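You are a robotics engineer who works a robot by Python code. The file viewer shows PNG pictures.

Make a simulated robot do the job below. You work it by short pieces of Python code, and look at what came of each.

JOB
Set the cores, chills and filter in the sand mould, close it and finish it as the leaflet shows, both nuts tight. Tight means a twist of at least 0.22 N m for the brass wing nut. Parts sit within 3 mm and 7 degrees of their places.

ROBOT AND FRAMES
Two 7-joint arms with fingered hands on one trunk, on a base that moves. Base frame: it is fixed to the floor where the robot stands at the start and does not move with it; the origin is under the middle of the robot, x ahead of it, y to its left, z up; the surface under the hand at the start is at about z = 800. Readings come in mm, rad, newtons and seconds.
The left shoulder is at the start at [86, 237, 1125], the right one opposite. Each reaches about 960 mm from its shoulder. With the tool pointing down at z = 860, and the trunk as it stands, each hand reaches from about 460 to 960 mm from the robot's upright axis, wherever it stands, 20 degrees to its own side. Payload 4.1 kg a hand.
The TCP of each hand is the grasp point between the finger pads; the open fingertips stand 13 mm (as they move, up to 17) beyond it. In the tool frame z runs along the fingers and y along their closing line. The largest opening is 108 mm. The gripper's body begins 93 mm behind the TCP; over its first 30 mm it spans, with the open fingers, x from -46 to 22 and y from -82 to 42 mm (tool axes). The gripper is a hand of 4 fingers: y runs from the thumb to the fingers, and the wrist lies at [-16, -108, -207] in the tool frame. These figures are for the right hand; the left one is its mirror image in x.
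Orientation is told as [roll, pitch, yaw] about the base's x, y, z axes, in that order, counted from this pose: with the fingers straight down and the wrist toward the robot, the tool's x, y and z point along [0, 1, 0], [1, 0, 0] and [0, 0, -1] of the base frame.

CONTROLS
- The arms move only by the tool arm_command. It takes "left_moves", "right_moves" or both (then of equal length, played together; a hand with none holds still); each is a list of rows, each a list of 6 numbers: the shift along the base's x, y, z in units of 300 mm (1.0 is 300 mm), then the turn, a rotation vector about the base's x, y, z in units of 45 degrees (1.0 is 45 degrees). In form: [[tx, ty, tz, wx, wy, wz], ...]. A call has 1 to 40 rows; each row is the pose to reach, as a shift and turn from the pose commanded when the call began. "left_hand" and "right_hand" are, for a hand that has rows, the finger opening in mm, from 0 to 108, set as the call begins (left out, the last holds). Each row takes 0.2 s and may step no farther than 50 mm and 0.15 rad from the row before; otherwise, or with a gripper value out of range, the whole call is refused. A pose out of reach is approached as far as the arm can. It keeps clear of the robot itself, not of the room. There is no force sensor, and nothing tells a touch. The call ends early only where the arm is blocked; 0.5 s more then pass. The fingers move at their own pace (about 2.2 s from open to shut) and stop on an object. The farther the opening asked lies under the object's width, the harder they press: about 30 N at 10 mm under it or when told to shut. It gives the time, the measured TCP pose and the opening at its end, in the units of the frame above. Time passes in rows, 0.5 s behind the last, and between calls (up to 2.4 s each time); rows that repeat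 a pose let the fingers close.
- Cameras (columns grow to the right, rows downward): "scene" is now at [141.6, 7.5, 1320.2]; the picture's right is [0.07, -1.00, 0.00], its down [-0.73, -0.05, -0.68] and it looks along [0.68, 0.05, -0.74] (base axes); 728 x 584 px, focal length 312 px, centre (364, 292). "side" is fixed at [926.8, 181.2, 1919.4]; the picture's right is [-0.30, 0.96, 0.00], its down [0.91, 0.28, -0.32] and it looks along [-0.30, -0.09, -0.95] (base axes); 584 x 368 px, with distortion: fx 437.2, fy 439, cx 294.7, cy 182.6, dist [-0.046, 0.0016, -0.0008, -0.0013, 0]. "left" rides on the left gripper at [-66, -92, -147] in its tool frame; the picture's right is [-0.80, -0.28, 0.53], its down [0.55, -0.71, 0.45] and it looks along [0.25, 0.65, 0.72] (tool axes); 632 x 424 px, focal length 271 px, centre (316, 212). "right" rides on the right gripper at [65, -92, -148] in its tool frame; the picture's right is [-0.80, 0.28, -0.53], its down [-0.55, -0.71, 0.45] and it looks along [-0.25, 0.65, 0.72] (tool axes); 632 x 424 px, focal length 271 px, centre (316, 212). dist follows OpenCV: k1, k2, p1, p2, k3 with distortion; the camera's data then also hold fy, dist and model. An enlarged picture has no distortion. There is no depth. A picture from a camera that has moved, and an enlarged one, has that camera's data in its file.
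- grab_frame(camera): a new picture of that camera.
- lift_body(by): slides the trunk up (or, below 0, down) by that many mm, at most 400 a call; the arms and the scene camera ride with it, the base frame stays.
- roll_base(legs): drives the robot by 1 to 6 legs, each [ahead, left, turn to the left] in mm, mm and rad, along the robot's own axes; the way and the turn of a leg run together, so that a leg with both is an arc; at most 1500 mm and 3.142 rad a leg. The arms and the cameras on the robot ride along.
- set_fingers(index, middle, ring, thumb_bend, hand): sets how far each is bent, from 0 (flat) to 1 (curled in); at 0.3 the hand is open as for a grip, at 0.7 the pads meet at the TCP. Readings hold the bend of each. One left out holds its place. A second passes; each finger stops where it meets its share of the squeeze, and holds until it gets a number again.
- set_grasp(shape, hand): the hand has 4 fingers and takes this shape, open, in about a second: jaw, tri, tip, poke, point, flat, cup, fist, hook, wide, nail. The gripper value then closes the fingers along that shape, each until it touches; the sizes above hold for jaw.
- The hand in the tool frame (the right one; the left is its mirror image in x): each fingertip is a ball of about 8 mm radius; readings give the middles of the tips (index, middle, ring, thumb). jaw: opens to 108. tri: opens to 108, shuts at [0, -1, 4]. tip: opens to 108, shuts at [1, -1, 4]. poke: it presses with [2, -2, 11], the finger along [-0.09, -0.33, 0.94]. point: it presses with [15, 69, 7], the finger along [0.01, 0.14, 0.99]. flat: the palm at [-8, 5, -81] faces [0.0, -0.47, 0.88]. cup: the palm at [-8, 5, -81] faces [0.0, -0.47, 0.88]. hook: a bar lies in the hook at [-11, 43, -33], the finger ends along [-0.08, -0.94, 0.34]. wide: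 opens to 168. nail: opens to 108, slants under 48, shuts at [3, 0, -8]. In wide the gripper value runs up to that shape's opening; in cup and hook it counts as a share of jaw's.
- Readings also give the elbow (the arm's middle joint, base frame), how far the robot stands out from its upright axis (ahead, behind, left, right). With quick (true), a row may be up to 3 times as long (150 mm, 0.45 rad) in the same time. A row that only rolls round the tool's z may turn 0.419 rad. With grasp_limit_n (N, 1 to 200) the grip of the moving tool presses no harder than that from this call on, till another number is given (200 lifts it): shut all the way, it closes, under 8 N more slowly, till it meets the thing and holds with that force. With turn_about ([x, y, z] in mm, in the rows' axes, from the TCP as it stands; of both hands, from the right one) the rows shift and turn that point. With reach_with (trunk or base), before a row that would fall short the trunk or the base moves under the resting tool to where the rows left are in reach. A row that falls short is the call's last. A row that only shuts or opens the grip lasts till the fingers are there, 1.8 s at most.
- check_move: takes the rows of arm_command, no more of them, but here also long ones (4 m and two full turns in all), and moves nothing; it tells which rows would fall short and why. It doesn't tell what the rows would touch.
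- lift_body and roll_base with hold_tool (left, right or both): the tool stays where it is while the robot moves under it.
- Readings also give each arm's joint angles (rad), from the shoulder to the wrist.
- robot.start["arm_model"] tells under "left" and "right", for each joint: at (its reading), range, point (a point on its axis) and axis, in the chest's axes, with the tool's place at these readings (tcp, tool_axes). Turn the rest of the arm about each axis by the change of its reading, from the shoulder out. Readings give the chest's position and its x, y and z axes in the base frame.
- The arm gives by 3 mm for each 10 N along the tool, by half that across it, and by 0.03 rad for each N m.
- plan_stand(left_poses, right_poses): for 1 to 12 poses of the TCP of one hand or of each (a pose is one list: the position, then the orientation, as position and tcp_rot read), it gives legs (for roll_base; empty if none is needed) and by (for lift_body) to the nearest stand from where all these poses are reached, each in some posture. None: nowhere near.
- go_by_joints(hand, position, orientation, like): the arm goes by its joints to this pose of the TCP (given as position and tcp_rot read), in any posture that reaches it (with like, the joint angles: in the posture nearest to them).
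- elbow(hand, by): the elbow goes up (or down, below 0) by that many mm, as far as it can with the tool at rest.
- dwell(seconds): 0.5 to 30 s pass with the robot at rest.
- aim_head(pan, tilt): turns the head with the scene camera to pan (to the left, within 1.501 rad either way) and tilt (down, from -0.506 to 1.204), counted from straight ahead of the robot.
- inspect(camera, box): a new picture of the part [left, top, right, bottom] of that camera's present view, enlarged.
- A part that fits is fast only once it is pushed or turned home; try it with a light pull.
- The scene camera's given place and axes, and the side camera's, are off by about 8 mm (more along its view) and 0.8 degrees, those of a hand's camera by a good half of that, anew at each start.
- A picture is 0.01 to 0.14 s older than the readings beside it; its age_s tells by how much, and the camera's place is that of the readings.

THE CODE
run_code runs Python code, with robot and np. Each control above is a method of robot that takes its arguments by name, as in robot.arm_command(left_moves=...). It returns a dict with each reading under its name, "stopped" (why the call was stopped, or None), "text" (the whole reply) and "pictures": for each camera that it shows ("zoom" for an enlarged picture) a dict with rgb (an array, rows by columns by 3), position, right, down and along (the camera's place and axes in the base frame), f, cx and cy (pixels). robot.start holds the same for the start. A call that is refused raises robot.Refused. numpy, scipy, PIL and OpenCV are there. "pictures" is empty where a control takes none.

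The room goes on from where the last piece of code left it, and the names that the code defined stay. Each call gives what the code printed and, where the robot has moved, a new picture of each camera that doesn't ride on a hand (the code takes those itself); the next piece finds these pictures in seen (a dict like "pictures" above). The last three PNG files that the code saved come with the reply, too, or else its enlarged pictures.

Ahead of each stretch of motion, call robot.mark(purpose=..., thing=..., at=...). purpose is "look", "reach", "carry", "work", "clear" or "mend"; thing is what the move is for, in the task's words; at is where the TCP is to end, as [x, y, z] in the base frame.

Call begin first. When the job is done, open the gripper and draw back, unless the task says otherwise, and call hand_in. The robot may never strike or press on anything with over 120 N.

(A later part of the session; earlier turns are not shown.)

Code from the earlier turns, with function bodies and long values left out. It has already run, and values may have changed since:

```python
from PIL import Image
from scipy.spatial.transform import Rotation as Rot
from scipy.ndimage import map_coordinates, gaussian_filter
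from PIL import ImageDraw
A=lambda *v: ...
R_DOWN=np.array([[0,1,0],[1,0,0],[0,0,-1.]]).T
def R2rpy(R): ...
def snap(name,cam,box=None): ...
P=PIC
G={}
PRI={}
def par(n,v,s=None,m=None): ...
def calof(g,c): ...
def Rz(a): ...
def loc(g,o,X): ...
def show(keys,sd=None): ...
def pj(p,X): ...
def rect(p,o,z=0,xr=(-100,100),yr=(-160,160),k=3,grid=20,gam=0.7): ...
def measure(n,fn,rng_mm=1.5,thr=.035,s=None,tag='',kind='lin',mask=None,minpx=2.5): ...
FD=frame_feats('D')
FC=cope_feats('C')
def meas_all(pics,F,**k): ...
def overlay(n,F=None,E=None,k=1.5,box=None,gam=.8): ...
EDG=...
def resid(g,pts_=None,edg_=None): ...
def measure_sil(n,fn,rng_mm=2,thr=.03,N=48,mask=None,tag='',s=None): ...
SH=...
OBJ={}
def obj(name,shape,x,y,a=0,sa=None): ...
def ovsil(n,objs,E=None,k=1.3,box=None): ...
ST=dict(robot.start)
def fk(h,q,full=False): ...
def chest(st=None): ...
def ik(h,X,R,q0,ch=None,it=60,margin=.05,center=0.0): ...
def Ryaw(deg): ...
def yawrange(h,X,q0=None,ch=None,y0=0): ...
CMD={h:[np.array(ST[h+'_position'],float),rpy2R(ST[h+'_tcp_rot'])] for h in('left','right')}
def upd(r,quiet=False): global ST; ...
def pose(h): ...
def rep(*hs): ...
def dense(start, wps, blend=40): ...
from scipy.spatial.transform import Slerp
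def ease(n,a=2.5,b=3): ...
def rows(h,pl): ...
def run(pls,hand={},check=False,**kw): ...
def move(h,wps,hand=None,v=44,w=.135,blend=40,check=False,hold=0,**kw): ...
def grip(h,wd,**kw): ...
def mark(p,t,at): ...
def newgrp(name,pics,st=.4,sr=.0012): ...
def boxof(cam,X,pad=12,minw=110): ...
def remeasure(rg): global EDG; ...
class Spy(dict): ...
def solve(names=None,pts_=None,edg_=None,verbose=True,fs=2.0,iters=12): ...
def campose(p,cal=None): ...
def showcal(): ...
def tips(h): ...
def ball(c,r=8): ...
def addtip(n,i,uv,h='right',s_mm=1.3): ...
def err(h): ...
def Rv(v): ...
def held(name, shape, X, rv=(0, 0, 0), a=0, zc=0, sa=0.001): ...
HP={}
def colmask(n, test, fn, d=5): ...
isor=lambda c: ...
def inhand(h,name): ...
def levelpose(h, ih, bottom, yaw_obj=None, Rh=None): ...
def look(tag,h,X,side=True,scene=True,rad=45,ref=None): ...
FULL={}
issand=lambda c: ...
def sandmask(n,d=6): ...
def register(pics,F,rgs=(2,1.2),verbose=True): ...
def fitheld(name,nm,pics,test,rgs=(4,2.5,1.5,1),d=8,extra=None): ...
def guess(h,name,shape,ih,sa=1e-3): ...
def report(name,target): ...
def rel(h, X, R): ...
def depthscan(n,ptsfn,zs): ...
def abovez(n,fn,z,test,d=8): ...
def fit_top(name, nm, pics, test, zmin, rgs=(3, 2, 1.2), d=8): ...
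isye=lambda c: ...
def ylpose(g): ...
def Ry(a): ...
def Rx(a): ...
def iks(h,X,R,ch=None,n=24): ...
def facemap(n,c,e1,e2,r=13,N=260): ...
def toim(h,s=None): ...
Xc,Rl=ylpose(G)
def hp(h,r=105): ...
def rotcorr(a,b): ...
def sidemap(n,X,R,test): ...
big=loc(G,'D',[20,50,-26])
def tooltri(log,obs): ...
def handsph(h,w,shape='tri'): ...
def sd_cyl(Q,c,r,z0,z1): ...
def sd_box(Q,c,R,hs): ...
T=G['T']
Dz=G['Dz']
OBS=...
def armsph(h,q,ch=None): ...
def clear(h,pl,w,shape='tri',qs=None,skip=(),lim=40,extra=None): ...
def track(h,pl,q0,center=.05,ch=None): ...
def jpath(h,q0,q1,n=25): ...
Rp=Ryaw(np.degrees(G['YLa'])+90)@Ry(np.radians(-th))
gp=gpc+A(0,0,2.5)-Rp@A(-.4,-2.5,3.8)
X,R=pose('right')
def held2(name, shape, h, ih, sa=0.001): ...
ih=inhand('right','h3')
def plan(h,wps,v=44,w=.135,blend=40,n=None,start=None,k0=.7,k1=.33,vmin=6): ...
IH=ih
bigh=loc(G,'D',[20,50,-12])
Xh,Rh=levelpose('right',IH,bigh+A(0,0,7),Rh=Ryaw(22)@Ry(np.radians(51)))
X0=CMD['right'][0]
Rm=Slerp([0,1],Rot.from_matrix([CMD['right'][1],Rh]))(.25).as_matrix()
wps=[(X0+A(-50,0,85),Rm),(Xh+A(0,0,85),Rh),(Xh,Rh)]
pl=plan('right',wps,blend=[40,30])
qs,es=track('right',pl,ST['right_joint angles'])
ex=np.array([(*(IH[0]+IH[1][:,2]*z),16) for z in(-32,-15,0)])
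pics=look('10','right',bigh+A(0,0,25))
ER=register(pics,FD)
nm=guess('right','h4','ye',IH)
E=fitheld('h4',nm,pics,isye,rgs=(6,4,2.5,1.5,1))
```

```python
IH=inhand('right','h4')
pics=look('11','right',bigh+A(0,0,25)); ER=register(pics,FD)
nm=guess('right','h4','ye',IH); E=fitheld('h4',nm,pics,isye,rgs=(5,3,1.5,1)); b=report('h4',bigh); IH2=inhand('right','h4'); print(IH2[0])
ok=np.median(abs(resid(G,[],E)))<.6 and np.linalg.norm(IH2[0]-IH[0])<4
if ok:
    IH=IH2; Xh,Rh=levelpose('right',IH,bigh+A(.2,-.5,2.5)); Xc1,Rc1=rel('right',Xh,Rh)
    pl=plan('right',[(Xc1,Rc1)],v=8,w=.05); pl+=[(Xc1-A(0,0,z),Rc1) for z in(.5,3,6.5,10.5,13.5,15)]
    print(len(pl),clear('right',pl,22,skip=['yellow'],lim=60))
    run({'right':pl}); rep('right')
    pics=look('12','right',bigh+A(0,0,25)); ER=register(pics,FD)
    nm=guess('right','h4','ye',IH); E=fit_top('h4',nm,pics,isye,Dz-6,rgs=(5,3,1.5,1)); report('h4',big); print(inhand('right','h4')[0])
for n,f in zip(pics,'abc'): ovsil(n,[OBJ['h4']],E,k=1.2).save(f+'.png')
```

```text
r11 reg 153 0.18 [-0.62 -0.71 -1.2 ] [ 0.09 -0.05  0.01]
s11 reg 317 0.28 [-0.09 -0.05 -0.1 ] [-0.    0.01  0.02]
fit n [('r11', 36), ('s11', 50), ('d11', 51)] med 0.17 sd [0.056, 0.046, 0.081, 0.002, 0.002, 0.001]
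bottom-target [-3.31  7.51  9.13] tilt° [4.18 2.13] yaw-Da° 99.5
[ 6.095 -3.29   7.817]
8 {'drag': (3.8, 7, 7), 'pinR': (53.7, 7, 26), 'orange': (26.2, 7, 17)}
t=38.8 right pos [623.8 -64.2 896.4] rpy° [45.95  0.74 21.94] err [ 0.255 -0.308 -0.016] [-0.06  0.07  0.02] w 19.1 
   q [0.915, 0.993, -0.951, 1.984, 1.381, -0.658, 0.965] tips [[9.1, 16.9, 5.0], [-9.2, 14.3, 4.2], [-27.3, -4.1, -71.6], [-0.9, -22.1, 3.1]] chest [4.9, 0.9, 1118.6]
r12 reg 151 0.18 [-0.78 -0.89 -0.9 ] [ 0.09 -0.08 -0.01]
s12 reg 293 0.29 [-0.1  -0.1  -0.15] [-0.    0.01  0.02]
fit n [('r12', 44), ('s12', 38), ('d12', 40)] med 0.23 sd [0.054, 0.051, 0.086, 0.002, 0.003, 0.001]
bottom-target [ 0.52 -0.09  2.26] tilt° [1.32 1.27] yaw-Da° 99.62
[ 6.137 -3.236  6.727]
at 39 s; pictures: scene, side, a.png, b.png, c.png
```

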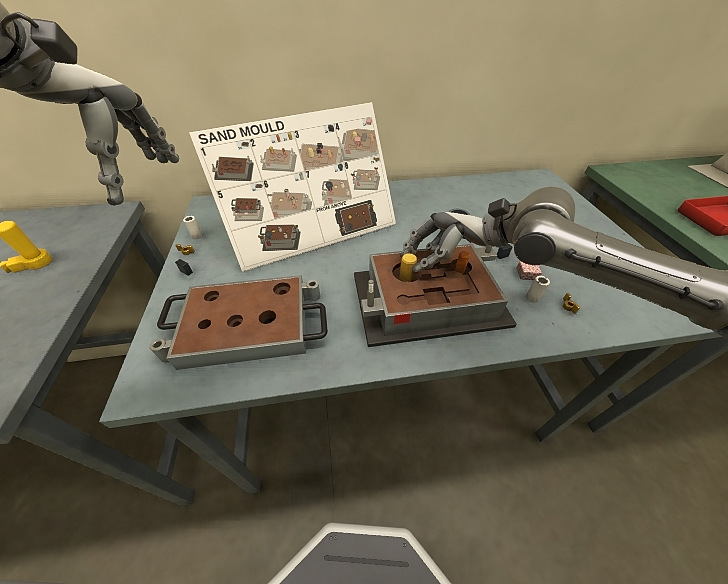

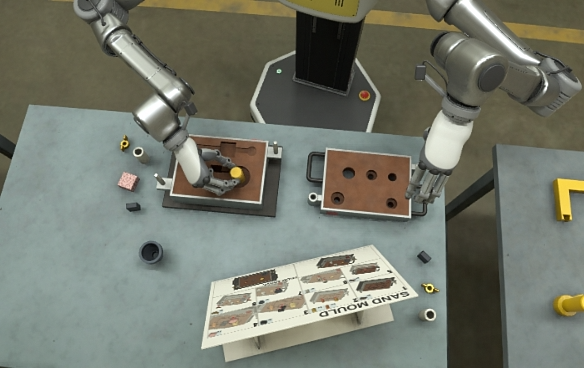

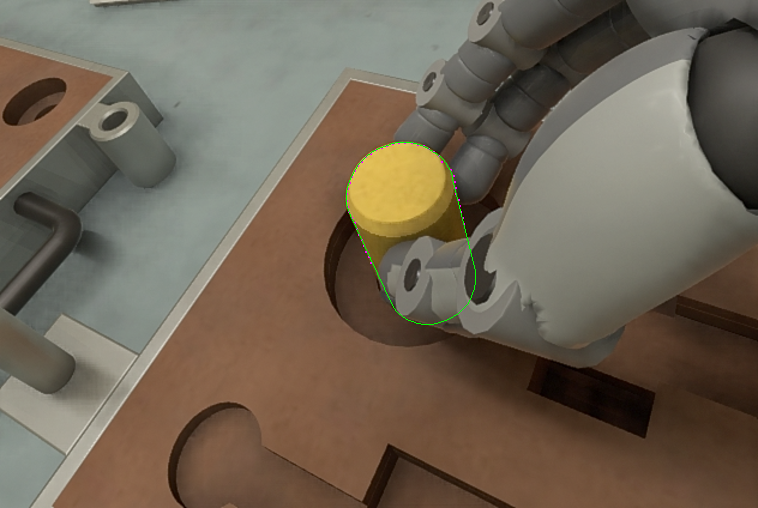

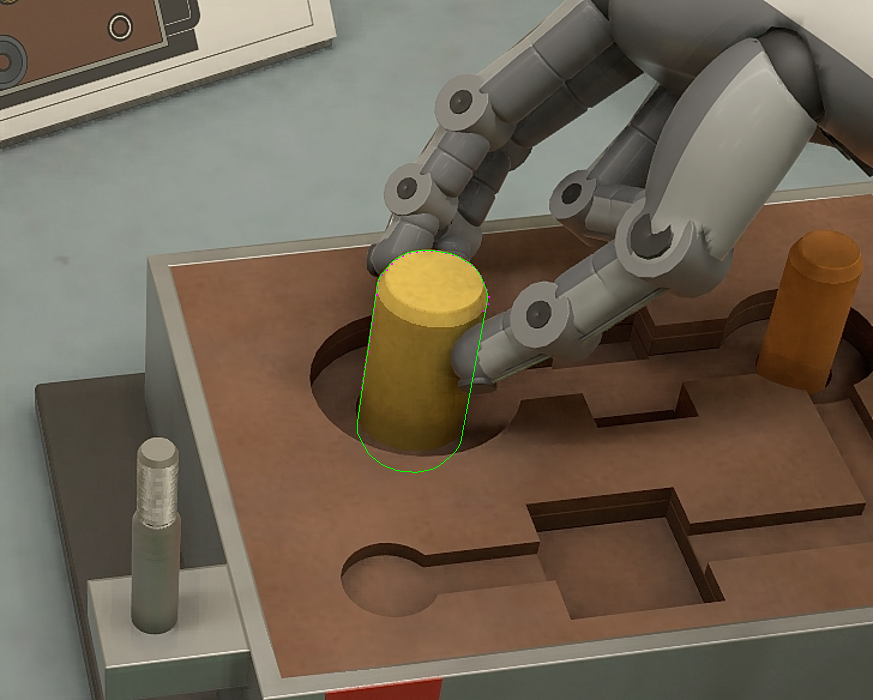

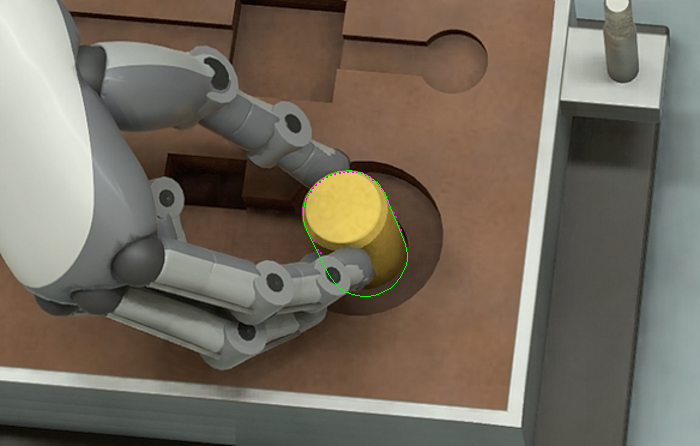

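```python
move('right',[(CMD['right'][0]-A(0,0,2.2),None)],v=3)
mark('clear','yellow core',CMD['right'][0]+A(0,0,60))
grip('right',50); rep('right')
OBS['yellow']=lambda Q:sd_cyl(Q,loc(G,'D',[20,50,0]),15,Dz-26,Dz+34)
upd(robot.set_grasp(shape='tri',hand='left'))
show('HRx HRy HRa HLx HLy HLa'.split())
RgR=Ryaw(np.degrees(G['HRa'])); RgL=Ryaw(np.degrees(G['HLa']))
gR=A(G['HRx'],G['HRy'],T+32-5.5)-RgR@A(-.4,-2,3.6); gL=A(G['HLx'],G['HLy'],T+32-5.5)-RgL@A(.4,-2,3.6)
X0,R0_=CMD['right']
Rm=Slerp([0,1],Rot.from_matrix([R0_,RgR]))(.3).as_matrix()
pR=plan('right',[(X0+A(5,-10,105),Rm),(A(gR[0],gR[1],1000),RgR),(gR+A(0,0,32),RgR)],blend=[45,45])
pL=plan('left',[(gL+A(-8,-8,120),RgL),(gL+A(0,0,32),RgL)],n=len(pR),blend=40)
for h,pl in(('right',pR),('left',pL)):
    qs,es=track(h,pl,ST[h+'_joint angles']); print(h,len(pl),qs[-1],es.max(),clear(h,pl,44,qs=qs))
print(run({'right':pR,'left':pL},check=True))
print(clear('right',[(gR,RgR)],36),clear('left',[(gL,RgL)],36))
```

```text
t=41.0 right pos [623.4 -63.9 895.8] rpy° [45.89  0.52 21.83] err [-0.145 -0.008  1.584] [-0.03 -0.17 -0.1 ] w 50.2 
   q [0.913, 0.991, -0.953, 1.984, 1.375, -0.654, 0.965] tips [[9.0, 32.1, 4.3], [-9.0, 32.4, 3.3], [-26.3, -7.6, -60.3], [-3.0, -34.1, 3.0]] chest [4.9, 0.9, 1118.6]
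HRx=761.94, HRy=-302.49, HRa=0.4358, HLx=660.27, HLy=452.69, HLa=-0.4664
right 17 [ 1.099  1.062 -1.102  1.569  1.247 -0.881  0.359] 0.00021309770089824768 {'drag': (7.3, 0, 7), 'HR': (26.3, 16, 18), 'FI': (31.7, 16, 18), 'orange': (27.6, 0, 17), 'yellow': (4.8, 0, 18)}
left 17 [ 0.677  1.336 -0.67   1.738  1.42  -0.924  0.038] 0.01794511115017234 {'HL': (26.3, 16, 18), 'NL': (32.4, 16, 7)}
every row is in reach
left fingertips at the last pose, as now bent (base frame): [[711.0, 414.0, 861.0], [721.0, 432.0, 861.0], [666.0, 478.0, 920.0], [610.0, 484.0, 863.0]]
right fingertips at the last pose, as now bent (base frame): [[790.0, -279.0, 861.0], [796.0, -296.0, 861.0], [768.0, -329.0, 925.0], [735.0, -318.0, 862.0]]
{'table': (18.1, 0, 0), 'HR': (9.0, 0, 18), 'FI': (12.7, 0, 19)} {'table': (18.1, 0, 0), 'HL': (9.0, 0, 18), 'NL': (17.7, 0, 8)}
at 42 s; pictures: scene, side
```

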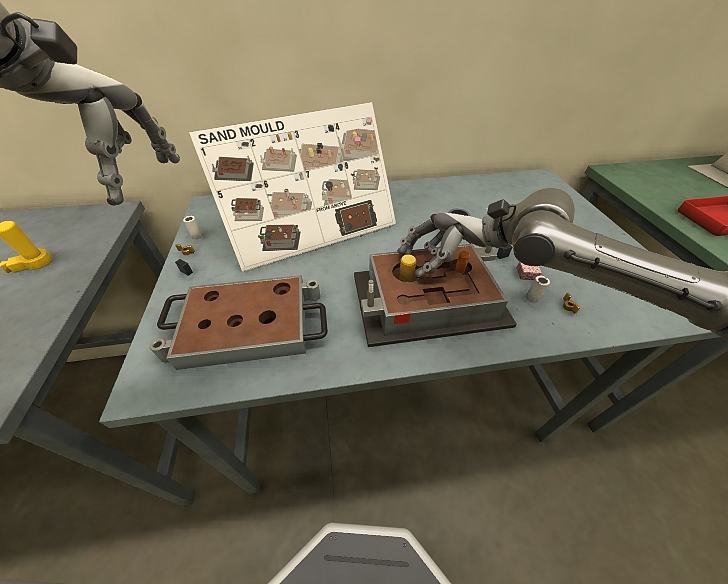

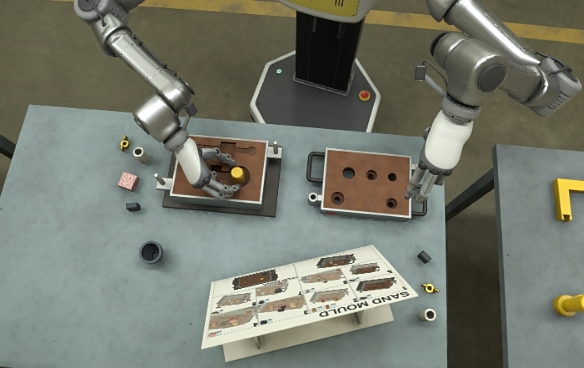

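```python
mark('reach','chills',gR)
run({'right':pR,'left':pL},{'left':44}); rep('right','left')
picsR=look('13','right',A(G['HRx'],G['HRy'],T+30)); picsL=look('14','left',A(G['HLx'],G['HLy'],T+30),rad=60)
ovsil('r13',[OBJ['HR'],OBJ['FI']]+[ball(tips('right')[i]) for i in (0,1,3)],k=1.2).save('a.png')
ovsil('l14',[OBJ['HL'],OBJ['SL']]+[ball(tips('left')[i]) for i in (0,1,3)],k=1.2).save('b.png')
ovsil('s14',[OBJ['HL'],OBJ['SL']]+[ball(tips('left')[i]) for i in (0,1,3)],k=1.2).save('c.png')
```

```text
t=46.4 right pos [ 763.5 -301.4  865.9] rpy° [ 0.06 -0.06 25.15] err [-0.081 -0.121  0.988] [ 0.08 -0.03  0.18] w 50.1 
   q [1.089, 1.072, -1.086, 1.588, 1.241, -0.89, 0.365] tips [[9.0, 32.1, 4.3], [-9.0, 32.4, 3.3], [-26.3, -7.6, -60.3], [-3.0, -33.8, 3.3]] chest [5.0, -0.3, 1117.8]
t=46.4 left pos [662.7 449.9 866.8] rpy° [  0.11   0.17 -26.64] err [ 0.827 -1.533  1.888] [0.18 0.1  0.08] w 43.6 
   q [0.51, 1.108, -0.272, 1.74, 1.243, -1.216, -0.024] tips [[-9.0, 28.8, 3.6], [10.0, 29.1, 4.1], [27.7, -6.4, -59.8], [1.5, -29.9, 3.0]] chest [5.0, -0.3, 1117.8]
at 46 s; pictures: scene, side, a.png, b.png, c.png
```

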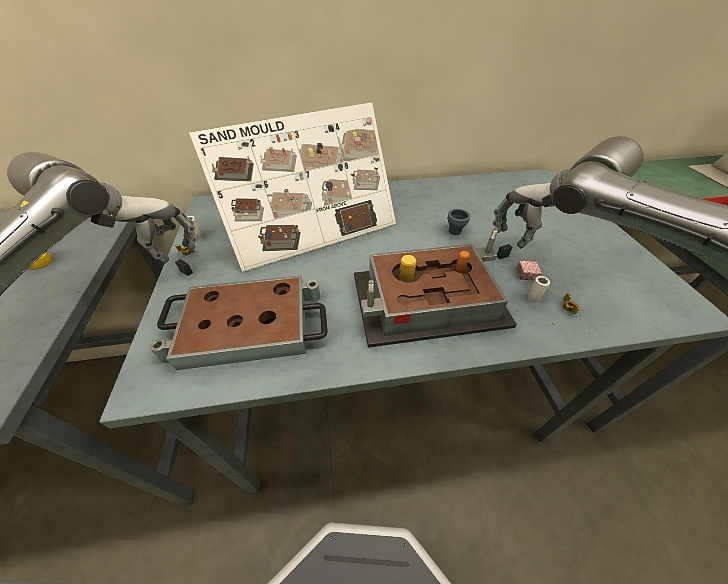

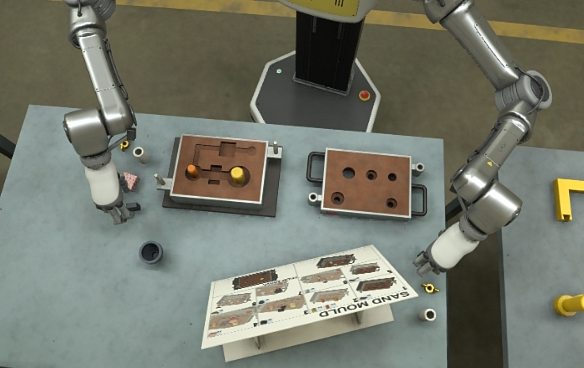

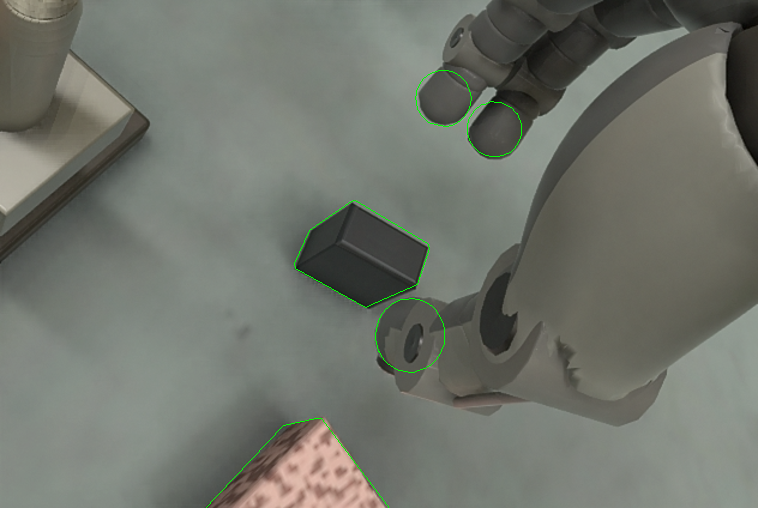

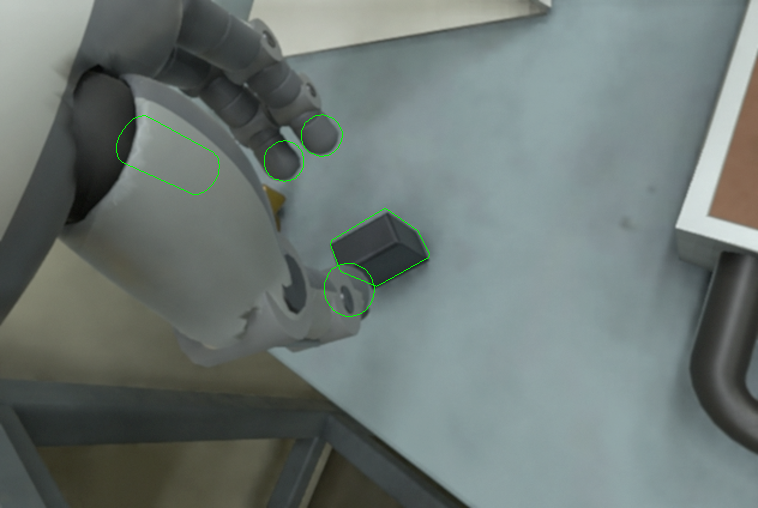

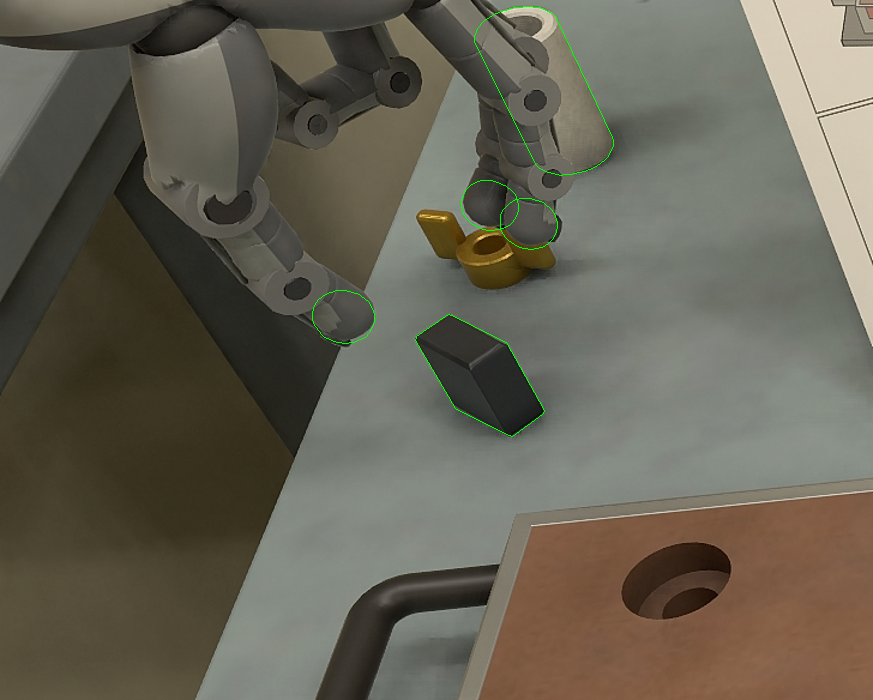

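```python
newgrp('g13r',['r13','r13f'],.7,.0015); newgrp('g14l',['l14','l14f'],.7,.0015); newgrp('g14s',['s13','s14','s13f','s14f'],.5,.001)
isdark=lambda c:c.max()<78 and c.max()-c.min()<16
EX=[]
for n in('r3','r4f','r10f','r10'): EX+=[e for t,f in FD.items() for e in [measure(n,f,rng_mm=1.2,tag=t,mask=None if t[:3]=='pin' else sandmask(n))] if e and t[:3]!='pin']
for t,f in FC.items():
    for n in ('l14f','r10f'):
        e=measure(n,f,rng_mm=2,tag=t,mask=None if t[:3]=='lug' else sandmask(n))
        if e: EX.append(e)
for n,o,test in(('r13','HR',isdark),('l14','HL',isdark),('s14','HL',isdark),('s13','HR',isdark)):
    e=measure_sil(n,OBJ[o],1.5,mask=colmask(n,test,OBJ[o],8),tag=o); EX.append(e) if e else print('none',n)
e=measure_sil('r13',OBJ['FI'],1.5,mask=lambda q:q[1]>330); EX+=[e] if e else []
EX+=meas_all(['s13f'],FD,rng_mm=1.2)
def staticnames(): return [k for k in G if not(k[0]=='h' and k[1].isdigit()) and not k.startswith('YL')]
EDG=EDG+EX
sd=solve(staticnames(),iters=5); show('Dx Dy Dz Da Cx Cy Cz Ca T HRx HRy HRa HLx HLy HLa FIx FIy FIa'.split(),sd); showcal()
T=G['T']; Dz=G['Dz']
```

```text
it 4 n 3882 rms 0.69 med 0.25
Dx=607.45±0.59, Dy=-108.51±0.48, Dz=873.69±0.64, Da=0.2168±0.0013, Cx=518.32±0.79, Cy=262.82±0.52, Cz=841.73±0.65, Ca=3.3507±0.0013, T=802.07±0.65, HRx=762.43±0.63, HRy=-302.03±0.51, HRa=0.4531±0.006, HLx=660.45±0.97, HLy=453.24±0.53, HLa=-0.5001±0.0054, FIx=701.88±0.64, FIy=-344.52±0.5, FIa=0.0101±0.0061
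scene [ 4.203  0.956 13.999] [0.35  0.406 0.528]
side [ 1.488  0.811 -1.794] [ 0.232  0.368 -0.432]
left [-2.753 -0.916  1.271] [ 0.193 -0.181  0.194]
right [-4.792  0.983  0.091] [-0.156 -0.062  0.129]
   g0r [-0.66 -0.07 -0.01] [-0.05  0.01  0.06]
   g0l [-0.09  0.04 -0.39] [-0.02 -0.    0.02]
   g0s [0.02 0.09 0.02] [ 0.01  0.   -0.  ]
   g1r [0.55 0.46 0.68] [-0.01 -0.07 -0.06]
   g1s [0.04 0.01 0.  ] [0. 0. 0.]
   g2r [-0. -0. -0.] [0. 0. 0.]
   gr3 [-0.07 -0.03 -0.36] [-0.   -0.   -0.02]
   gs3 [-0. -0.  0.] [-0.  0. -0.]
   gr4 [ 0.45  0.17 -0.26] [0.06 0.03 0.03]
   gs4 [-0. -0.  0.] [-0.  0. -0.]
   gr5 [-0.  0. -0.] [ 0.  0. -0.]
   gs5 [-0. -0.  0.] [-0.  0.  0.]
   g6r [ 0. -0. -0.] [ 0.  0. -0.]
   gr10 [-0.52 -0.27 -0.68] [ 0.06  0.05 -0.05]
   gs10 [-0. -0. -0.] [-0.  0.  0.]
   gr11 [-0. -0. -0.] [ 0. -0.  0.]
   gs11 [-0. -0. -0.] [-0.  0.  0.]
   gr12 [-0. -0. -0.] [ 0. -0. -0.]
   gs12 [-0. -0. -0.] [-0.  0.  0.]
   g13r [ 0.26 -1.01 -0.76] [-0.02  0.01  0.05]
   g14l [ 0.15 -0.17  1.21] [ 0.05 -0.01 -0.02]
   g14s [-0.05 -0.15  0.  ] [-0.01 -0.    0.  ]
at 46 s; pictures: none, as the robot has not moved
```

```python
def both(wR,wL,hand={},v=44,w=.135,blend=40,check=False,**kw):
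    a=plan('right',wR,v,w,blend); b=plan('left',wL,v,w,blend); n=max(len(a),len(b))
    return run({'right':plan('right',wR,v,w,blend,n=n),'left':plan('left',wL,v,w,blend,n=n)},hand,check,**kw)
RgR=Ryaw(np.degrees(G['HRa'])); RgL=Ryaw(np.degrees(G['HLa']))
gR=A(G['HRx'],G['HRy'],T+32-5.5)-RgR@A(-.4,-2,3.6); gL=A(G['HLx'],G['HLy'],T+32-5.5)-RgL@A(.4,-2,3.6)
both([(gR-.5*err('right'),RgR)],[(gL-.6*err('left'),RgL)],{'right':34,'left':34},v=15); rep('right','left')
print(pose('right')[0]-gR,pose('left')[0]-gL)
```

```text
t=47.9 right pos [ 763.8 -302.1  833. ] rpy° [ 0.    0.17 26.07] err [-0.294 -1.367  1.329] [-0.08  0.15  0.11] w 35.3 
   q [1.066, 1.052, -1.122, 1.56, 1.23, -0.833, 0.34] tips [[9.1, 24.1, 3.9], [-9.8, 24.8, 4.7], [-26.3, -7.6, -60.3], [-2.1, -25.6, 3.0]] chest [5.0, 0.9, 1117.3]
t=47.9 left pos [660.2 452.5 830.2] rpy° [  0.     0.23 -28.3 ] err [-1.321 -0.354 -0.832] [0.11 0.2  0.35] w 35.5 
   q [0.478, 1.082, -0.286, 1.707, 1.241, -1.175, -0.093] tips [[-9.2, 24.8, 3.8], [10.1, 25.1, 4.5], [27.3, -8.3, -60.3], [2.0, -25.9, 3.1]] chest [5.0, 0.9, 1117.3]
[-0.253 -1.307  0.835] [-1.817  0.566 -1.965]
at 48 s; pictures: scene, side
```

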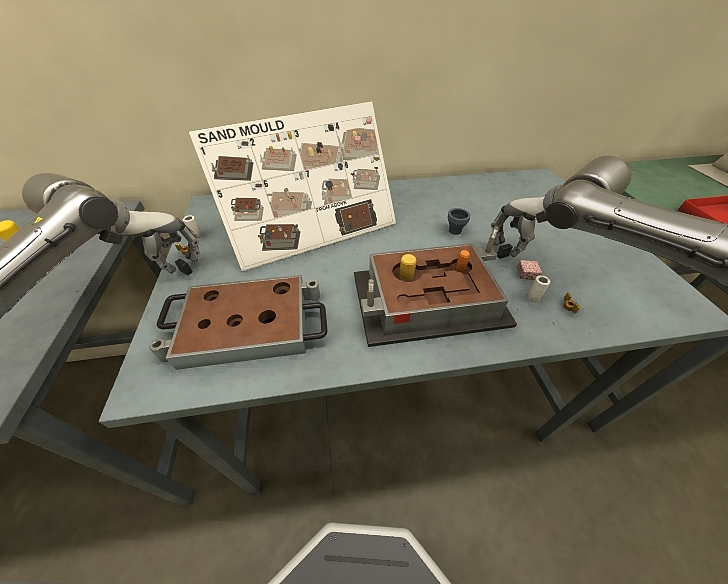

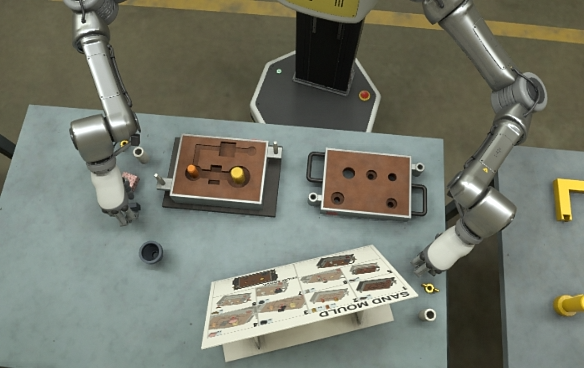

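```python
def truepose(h,n):
    p=P[n]; c0,R0=campose(p,calof(G,p['cam'])); c1,R1=campose(p); X,R=pose(h); D=R1@R0.T
    return c1+D@(X-c0),D@R
def relhand(h,tag,o,test,Xo,d=8):
    n=h[0]+tag; FULL[h]=snap(n+'f',h); snap(n,h,boxof(h,OBJ[o](G),25,100)); newgrp('g'+n,[n,n+'f'],1.2,.0015)
    for rg in(2.5,1.2):
        e=measure_sil(n,OBJ[o],rg,mask=colmask(n,test,OBJ[o],d),N=64); solve([f'g{n}:{i}' for i in range(6)],[],[e],verbose=False)
    X,R=truepose(h,n); print(h,'true-read',X-pose(h)[0],'part in tool',R.T@(Xo-X)); return n,e
n1,e1_=relhand('right','15','HR',isdark,A(G['HRx'],G['HRy'],T+26.5)); n2,e2_=relhand('left','15','HL',isdark,A(G['HLx'],G['HLy'],T+26.5))
ovsil(n1,[OBJ['HR']],[e1_],k=1.1).save('a.png'); ovsil(n2,[OBJ['HL']],[e2_],k=1.1).save('b.png')
```

```text
right true-read [-1.016 -0.695  1.826] part in tool [0.845 0.043 6.26 ]
left true-read [0.949 0.052 2.043] part in tool [ 0.282 -0.928  3.681]
at 48 s; pictures: a.png, b.png
```

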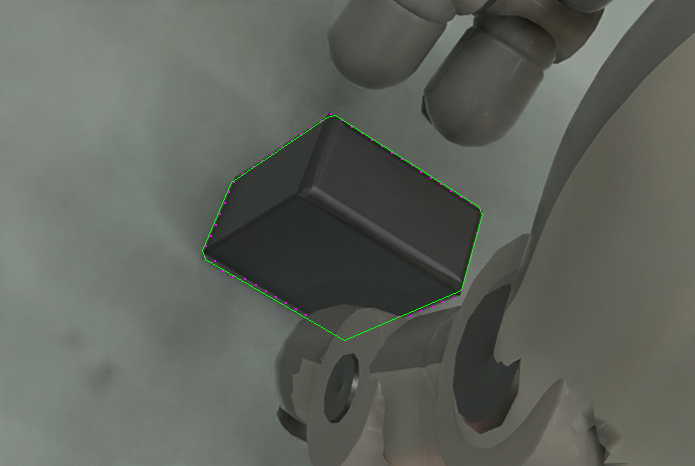

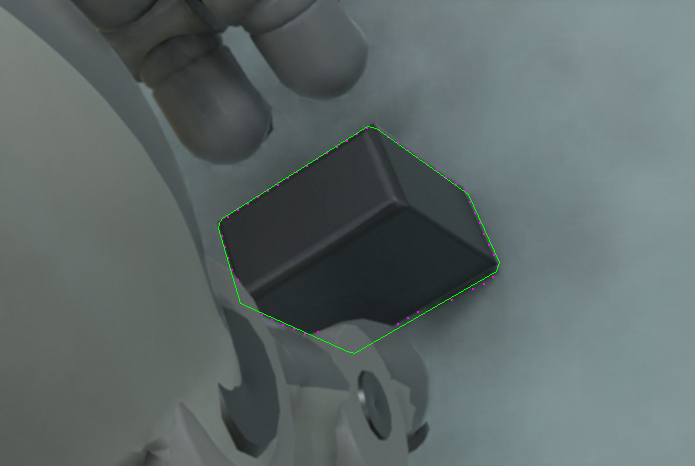

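```python
a=(CMD['right'][0]+RgR@A(.8,1.2,1.6),CMD['right'][1]); b=(CMD['left'][0]+RgL@A(0,1,-.5),CMD['left'][1])
run({'right':[a]*6,'left':[b]*6},{'right':0,'left':0},grasp_limit_n=14); rep('right','left')
snap('r16','right',boxof('right',OBJ['HR'](G),25,100)); snap('l16','left',boxof('left',OBJ['HL'](G),25,100))
ovsil('r16',[OBJ['HR']],k=1.1).save('a.png'); ovsil('l16',[OBJ['HL']],k=1.1).save('b.png')
```

```text
t=49.6 right pos [ 765.5 -300.9  831.1] rpy° [ 0.    0.17 26.07] err [ 0.678 -1.412  1.029] [-0.08  0.15  0.11] w 10.8 
   q [1.066, 1.047, -1.122, 1.555, 1.229, -0.833, 0.34] tips [[8.6, 10.8, 4.0], [-9.8, 10.4, 4.0], [-27.2, -7.2, -63.0], [-0.8, -14.9, 2.8]] chest [5.0, 0.9, 1117.3]
t=49.6 left pos [661.4 451.8 830.9] rpy° [  0.     0.23 -28.3 ] err [-0.998 -0.575 -0.632] [0.11 0.2  0.35] w 11.6 
   q [0.483, 1.08, -0.288, 1.703, 1.241, -1.176, -0.093] tips [[-9.4, 10.6, 4.1], [9.3, 9.6, 4.3], [26.9, -7.7, -62.2], [-0.7, -16.1, 3.5]] chest [5.0, 0.9, 1117.3]
at 50 s; pictures: scene, side, a.png, b.png
```

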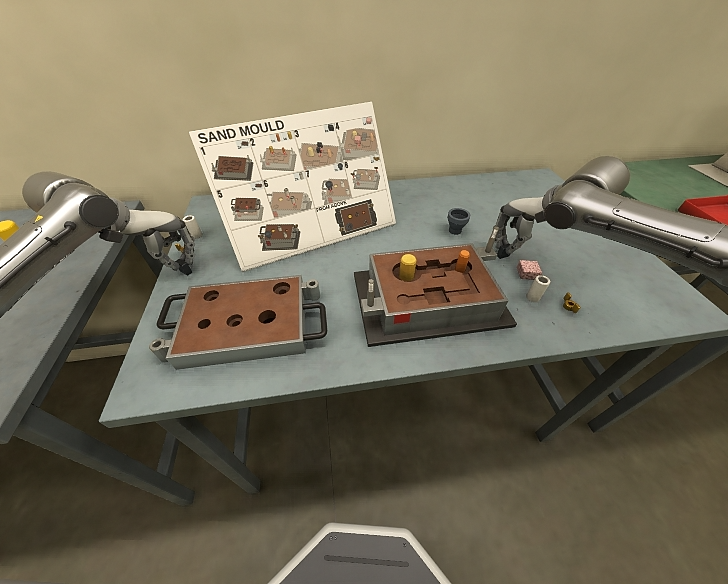

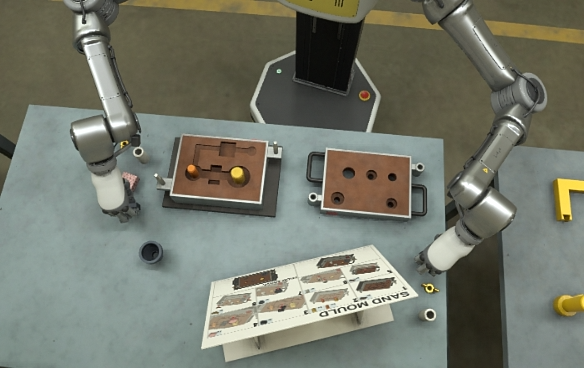

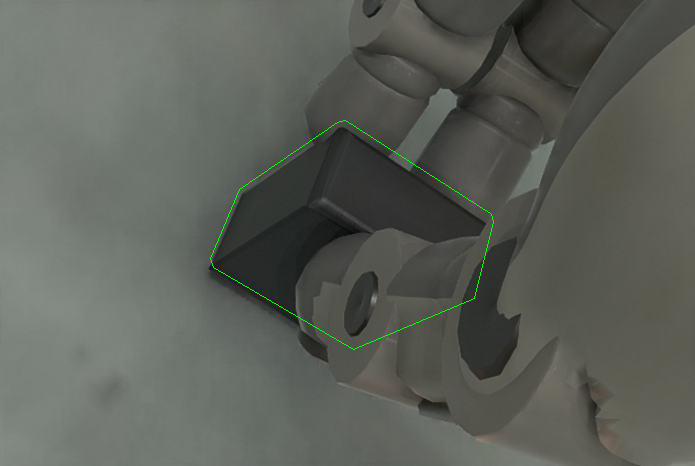

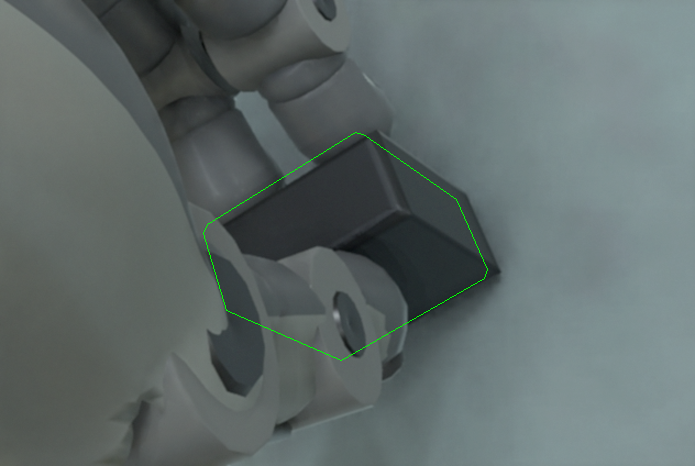

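```python
IHr=(A(0,-2,4.5),R_DOWN.T@np.eye(3),26.5); IHl=(A(0,-2.5,3),R_DOWN.T@np.eye(3),26.5)
pk1=loc(G,'D',[38.5,-10,0]); pk2=loc(G,'D',[1.5,-10,0])
Xh,Rh=levelpose('right',IHr,pk1+A(0,0,6),G['Da']); print(Xh,np.degrees(R2rpy(Rh)))
X0=CMD['right'][0]; XL=CMD['left'][0]
wR=[(A(X0[0],X0[1],995),None),(A(Xh[0],Xh[1],995),Rh),(Xh,Rh)]
wL=[(A(XL[0]-5,XL[1],960),None),(A(590,250,975),Ryaw(-5))]
for h,wp in(('right',wR),('left',wL)):
    pl=plan(h,wp); qs,es=track(h,pl,ST[h+'_joint angles']); print(h,len(pl),qs[-1],es.max(),clear(h,pl,12,qs=qs,skip=['HR','HL'],extra=np.array([[8,-2,23,10],[-8,-2,23,10]])))
mark('carry','chill',Xh-A(0,0,23))
both(wR,wL); rep('right','left')
pics=look('17','right',pk1+A(0,0,10)); ER=register(pics,FD)
nm=guess('right','h5','ch',IHr,sa=.1); E=fitheld('h5',nm,pics,isdark,rgs=(3,2,1.2,.8)); report('h5',pk1); print(inhand('right','h5')[0])
for n,f in zip(pics,'abc'): ovsil(n,[OBJ['h5']],E+ER,k=1.2).save(f+'.png')
```

```text
[ 649.152 -109.567  910.69 ] [ 0.     0.    12.422]
right 16 [ 1.271  0.951 -1.275  2.084  0.851 -1.264  1.293] 0.0014240063050321213 {'table': (0.9, 0, 30), 'drag': (4.0, 15, 30), 'pinR': (33.1, 6, 30), 'FI': (25.7, 0, 19), 'orange': (30.5, 12, 31), 'yellow': (30.2, 15, 30)}
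left 14 [ 1.018  1.276 -0.866  2.322  1.007 -1.4    1.188] 0.006591478764031308 {'table': (2.0, 0, 30), 'NL': (23.3, 0, 7)}
t=53.3 right pos [ 648.8 -109.4  911.7] rpy° [-0.06  0.   12.49] err [-0.352  0.167  1.01 ] [-0.06 -0.01  0.07] w 9.6 
   q [1.204, 0.929, -1.189, 2.094, 0.831, -1.323, 1.253] tips [[8.6, 10.1, 3.8], [-9.8, 10.4, 4.0], [-27.0, -3.6, -70.0], [-0.8, -14.9, 2.8]] chest [5.9, -0.2, 1121.0]
t=53.3 left pos [589.7 250.1 976.9] rpy° [-0.17  0.06 -5.04] err [-0.3  0.1  1.9] [-0.17  0.07 -0.04] w 9.8 
   q [0.777, 1.0, -0.475, 2.316, 0.916, -1.723, 1.009] tips [[-9.4, 10.6, 4.1], [8.6, 9.0, 4.4], [26.9, -4.8, -70.7], [0.6, -15.1, 3.4]] chest [5.9, -0.2, 1121.0]
r17 reg 225 0.17 [ 1.58 -1.04 -0.17] [ 0.11  0.03 -0.  ]
s17 reg 313 0.24 [-0.06 -0.01 -0.05] [-0.01  0.   -0.  ]
fit n [('r17', 26), ('s17', 37), ('d17', 14)] med 0.37 sd [0.122, 0.066, 0.139, 0.004, 0.007, 0.008]
bottom-target [-2.23 -0.78  8.04] tilt° [0.04 5.77] yaw-Da° 4.31
[-1.107 -1.444  3.603]
at 53 s; pictures: scene, side, a.png, b.png, c.png
```

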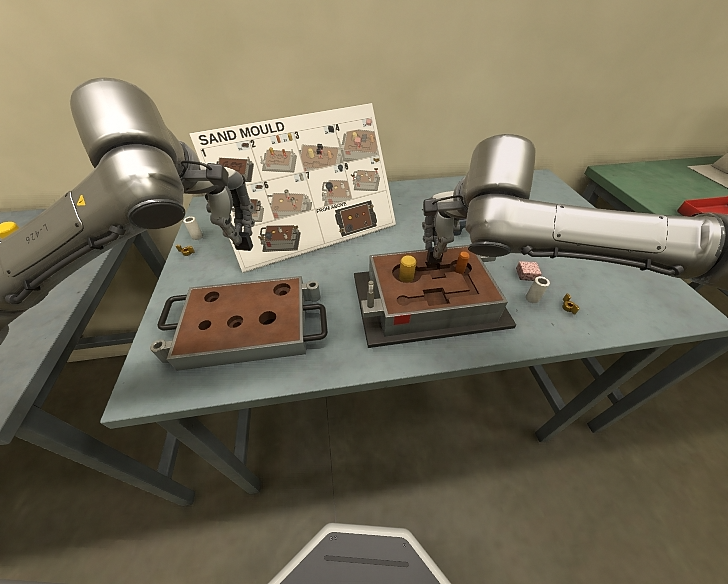

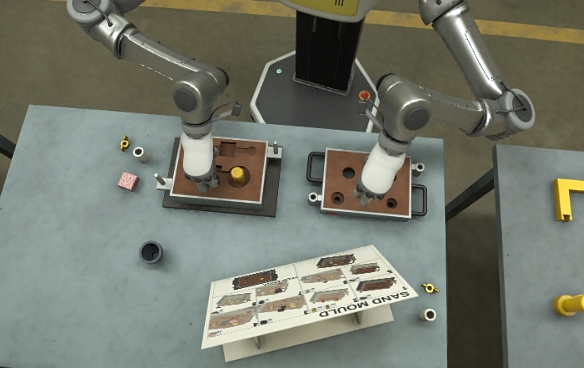

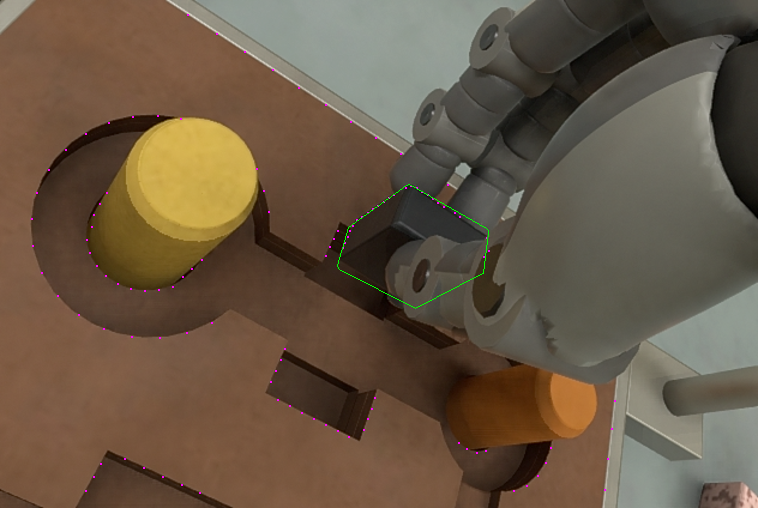

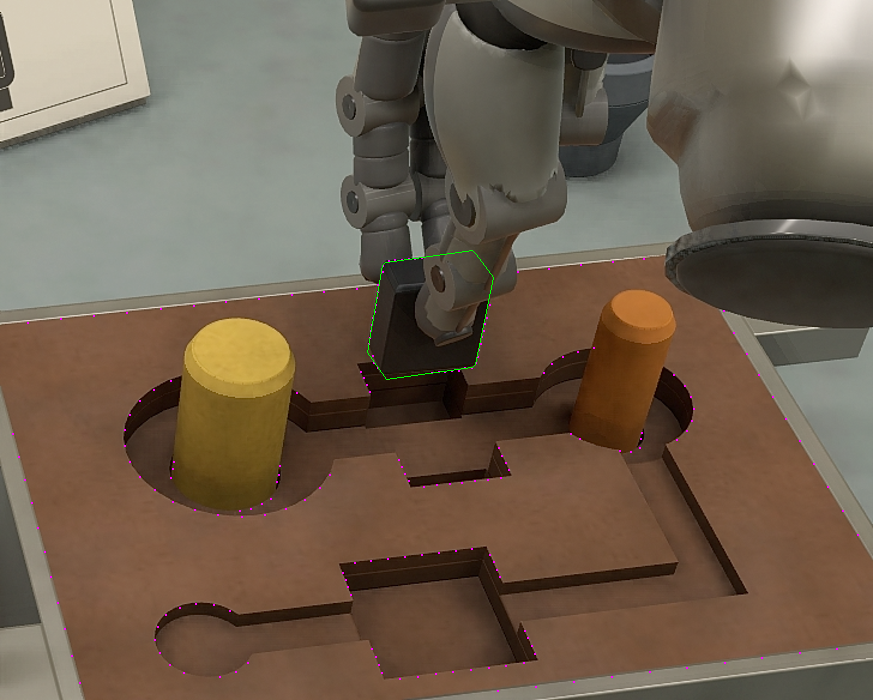

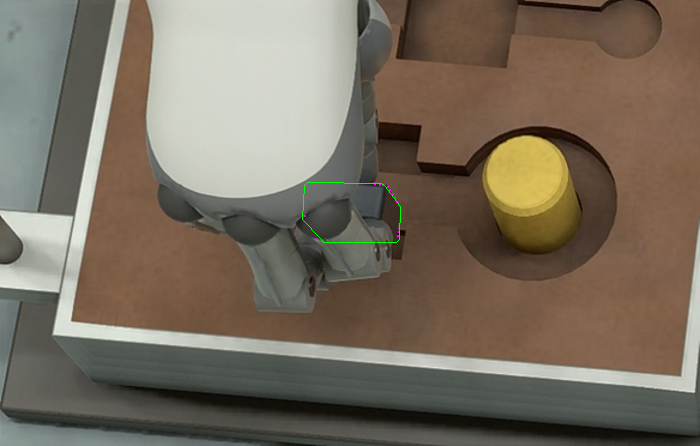

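```python
def snapavg(name,cam,box,n=4,grp=None):
    acc=np.mean([snap(name,cam,box)['rgb'].astype(float) for _ in range(n)],0); P[name]['rgb']=acc
    if grp: P[name]['grp']=grp
    return P[name]
def tight(cam,X,pad=6):
    p=FULL[cam]; q=pj(p,X); H,W=p['rgb'].shape[:2]; return boxof(cam,X,pad,W/6.0)
def boxwire(name,a,b,h,c=0):
    X,R,zc=HP[name](G); V=np.array([(sx*a,sy*b,z-zc) for sx in(-1,1) for sy in(-1,1) for z in(0,h)])@R.T+X
    return [V[[i,j]] for i in range(8) for j in range(i) if bin(i^j).count('1')==1]
def ovwire(n,wires,k=2,pad=45,gam=.5,E=None):
    q=np.vstack([pj(P[n],w) for w in wires]); H,W=P[n]['rgb'].shape[:2]; box=tuple(int(v) for v in (*np.maximum(q.min(0)-pad,0),*np.minimum(q.max(0)+pad,[W,H])))
    k=min(4,520/max(box[2]-box[0],box[3]-box[1])); im=overlay(n,None,E,k,box,gam); d=ImageDraw.Draw(im)
    for w in wires:
        qq=(pj(P[n],w)-A(*box[:2]))*k
        for t in np.linspace(0,1,14): u,v=qq[0]*(1-t)+qq[1]*t; d.point([(u,v),(u+1,v)],fill=(0,255,0))
    return im
def hcat(ims):
    im=Image.new('RGB',(sum(i.width for i in ims),max(i.height for i in ims))); x=0
    for i in ims: im.paste(i,(x,0)); x+=i.width
    return im
for n,cam in(('r17z','right'),('s17z','scene'),('d17z','side')): snapavg(n,cam,tight(cam,OBJ['h5'](G)),grp=P[n[:-1]].get('grp'))
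hcat([ovwire(n,boxwire('h5',7,14,32)) for n in('r17z','s17z','d17z')]).save('a.png')
rect(P['r3'],'D',z=-12,xr=(-15,55),yr=(-35,15),k=10,grid=5).save('b.png')
```

```text
at 53 s; pictures: a.png, b.png
```

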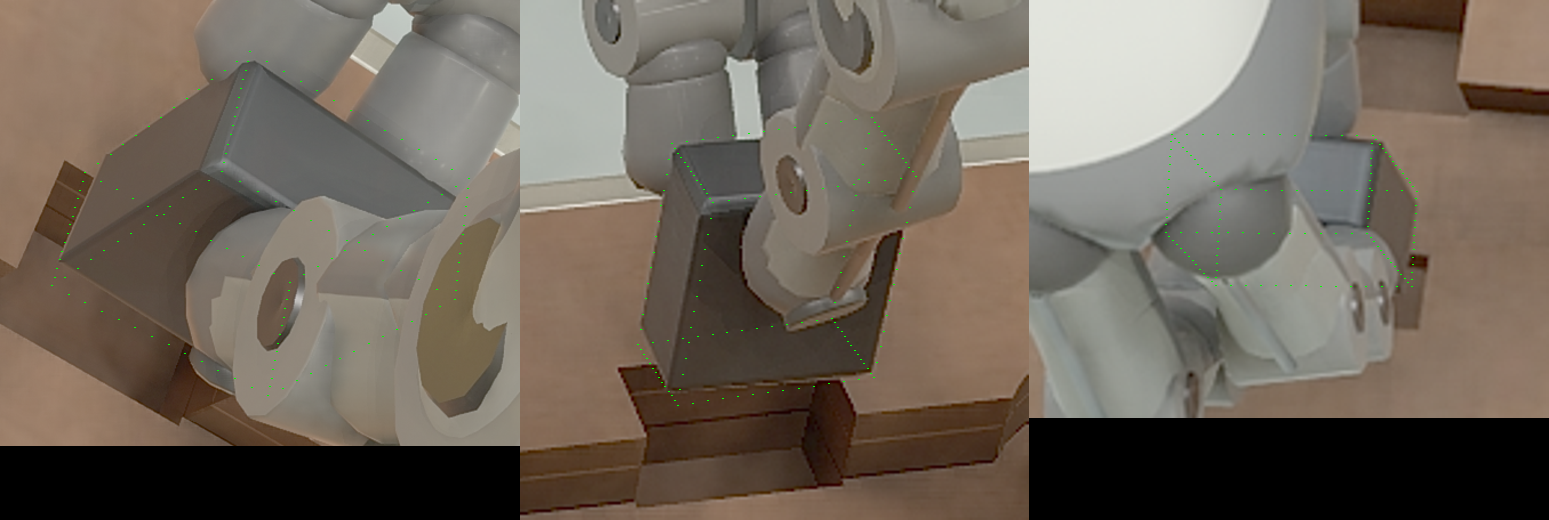

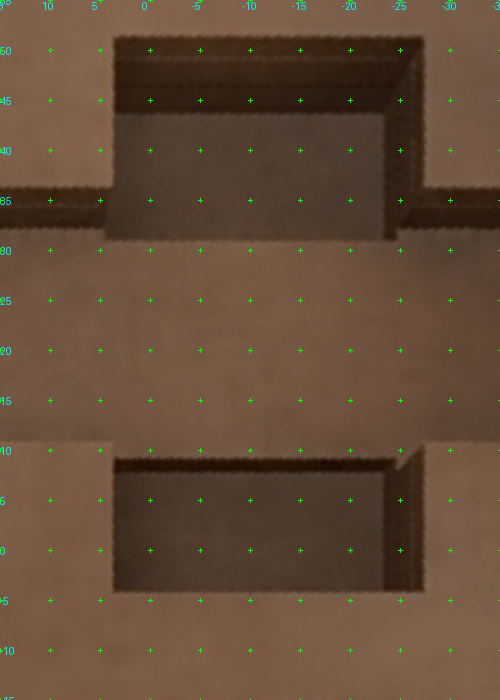

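```python
def rbox(a,b,h,ct,cb):
    prof=[(cb,0),(0,cb),(0,h-ct),(ct*.293,h-ct*.293),(ct,h)]
    return np.array([(sx*(a-i),sy*(b-i),z) for i,z in prof for sx in(1,-1) for sy in(1,-1)],float)
par('ch_ct',1.5,.7); par('ch_cb',.5,.7); par('ch_a',7,.3); par('ch_b',14,.3); par('ch_h',32,1)
SH['ch']=lambda g:rbox(g['ch_a'],g['ch_b'],g['ch_h'],g['ch_ct'],abs(g['ch_cb']))
isdark=lambda c:c.max()<80 and c[0]<1.28*c[1]+2
nm=['ch_a','ch_b','ch_h','ch_ct','ch_cb','HRx','HRy','HRa','HLx','HLy','HLa']+[f'g{n}:{i}' for n in('r15','l15') for i in range(6)]
for rg in(1.5,1):
    E=[e for n,o in(('r15','HR'),('r13','HR'),('r1b','HR'),('s13','HR'),('s_R','HR'),('d_R','HR'),('l15','HL'),('l14','HL'),('s14','HL'),('s_L','HL'),('d_L','HL'),('l_L','HL')) for e in [measure_sil(n,OBJ[o],rg,mask=colmask(n,isdark,OBJ[o],6),N=64)] if e]
    sd=solve(nm,[],E)
show(nm[:11],sd)
for k in('ch_a','ch_b','ch_h','ch_ct','ch_cb'): PRI[k]=(G[k],.05)
def hline(name,p0,p1,n=10):
    t=np.linspace(.1,.9,n)[:,None]; L=A(*p0)*(1-t)+A(*p1)*t
    def f(g):
        X,R,zc=HP[name](g); return (L-A(0,0,zc))@R.T+X
    return f
def darkmask(n,d=6):
    im=gaussian_filter(P[n]['rgb'].astype(float),(1,1,0)); H,W=im.shape[:2]
    return lambda u: all(im[int(np.clip(u[1]+b,0,H-1)),int(np.clip(u[0]+a,0,W-1))].max()<85 for a,b in((d,0),(-d,0),(0,d),(0,-d)))
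def chill_extra(name,pics,sy):
    a,b,h=G['ch_a'],G['ch_b'],G['ch_h']; f=hline(name,(-a,sy*b,1),(-a,sy*b,h-2),14)
    return lambda rg:[e for n in pics for e in [measure(n,f,rng_mm=rg,thr=.012,mask=darkmask(n))] if e]
pz=['r17z','s17z','d17z']
nm=guess('right','h5','ch',IHr,sa=.1); E=fitheld('h5',nm,pz,isdark,rgs=(3,2.5,1.5,1,.7),d=10,extra=chill_extra('h5',pz[:2],1)); report('h5',pk1); print(inhand('right','h5')[0])
hcat([ovwire(n,boxwire('h5',G['ch_a'],G['ch_b'],G['ch_h']),E=E) for n in pz]).save('a.png')
```

```text
it 11 n 678 rms 0.51 med 0.2
it 11 n 675 rms 0.43 med 0.18
ch_a=6.87±0.056, ch_b=13.85±0.031, ch_h=32.06±0.18, ch_ct=1.94±0.28, ch_cb=1.09±0.089, HRx=762.47±0.061, HRy=-302.01±0.037, HRa=0.4523±0.0062, HLx=660.52±0.049, HLy=453.31±0.045, HLa=-0.4962±0.0052
fit n [('r17z', 27), ('s17z', 33), ('d17z', 24), ('r17z', 14), ('s17z', 14)] med 0.34 sd [0.103, 0.078, 0.123, 0.004, 0.005, 0.005]
bottom-target [-1.33 -0.67  7.95] tilt° [-0.39  2.24] yaw-Da° -2.25
[-0.646 -2.084  3.586]
at 53 s; pictures: a.png
```

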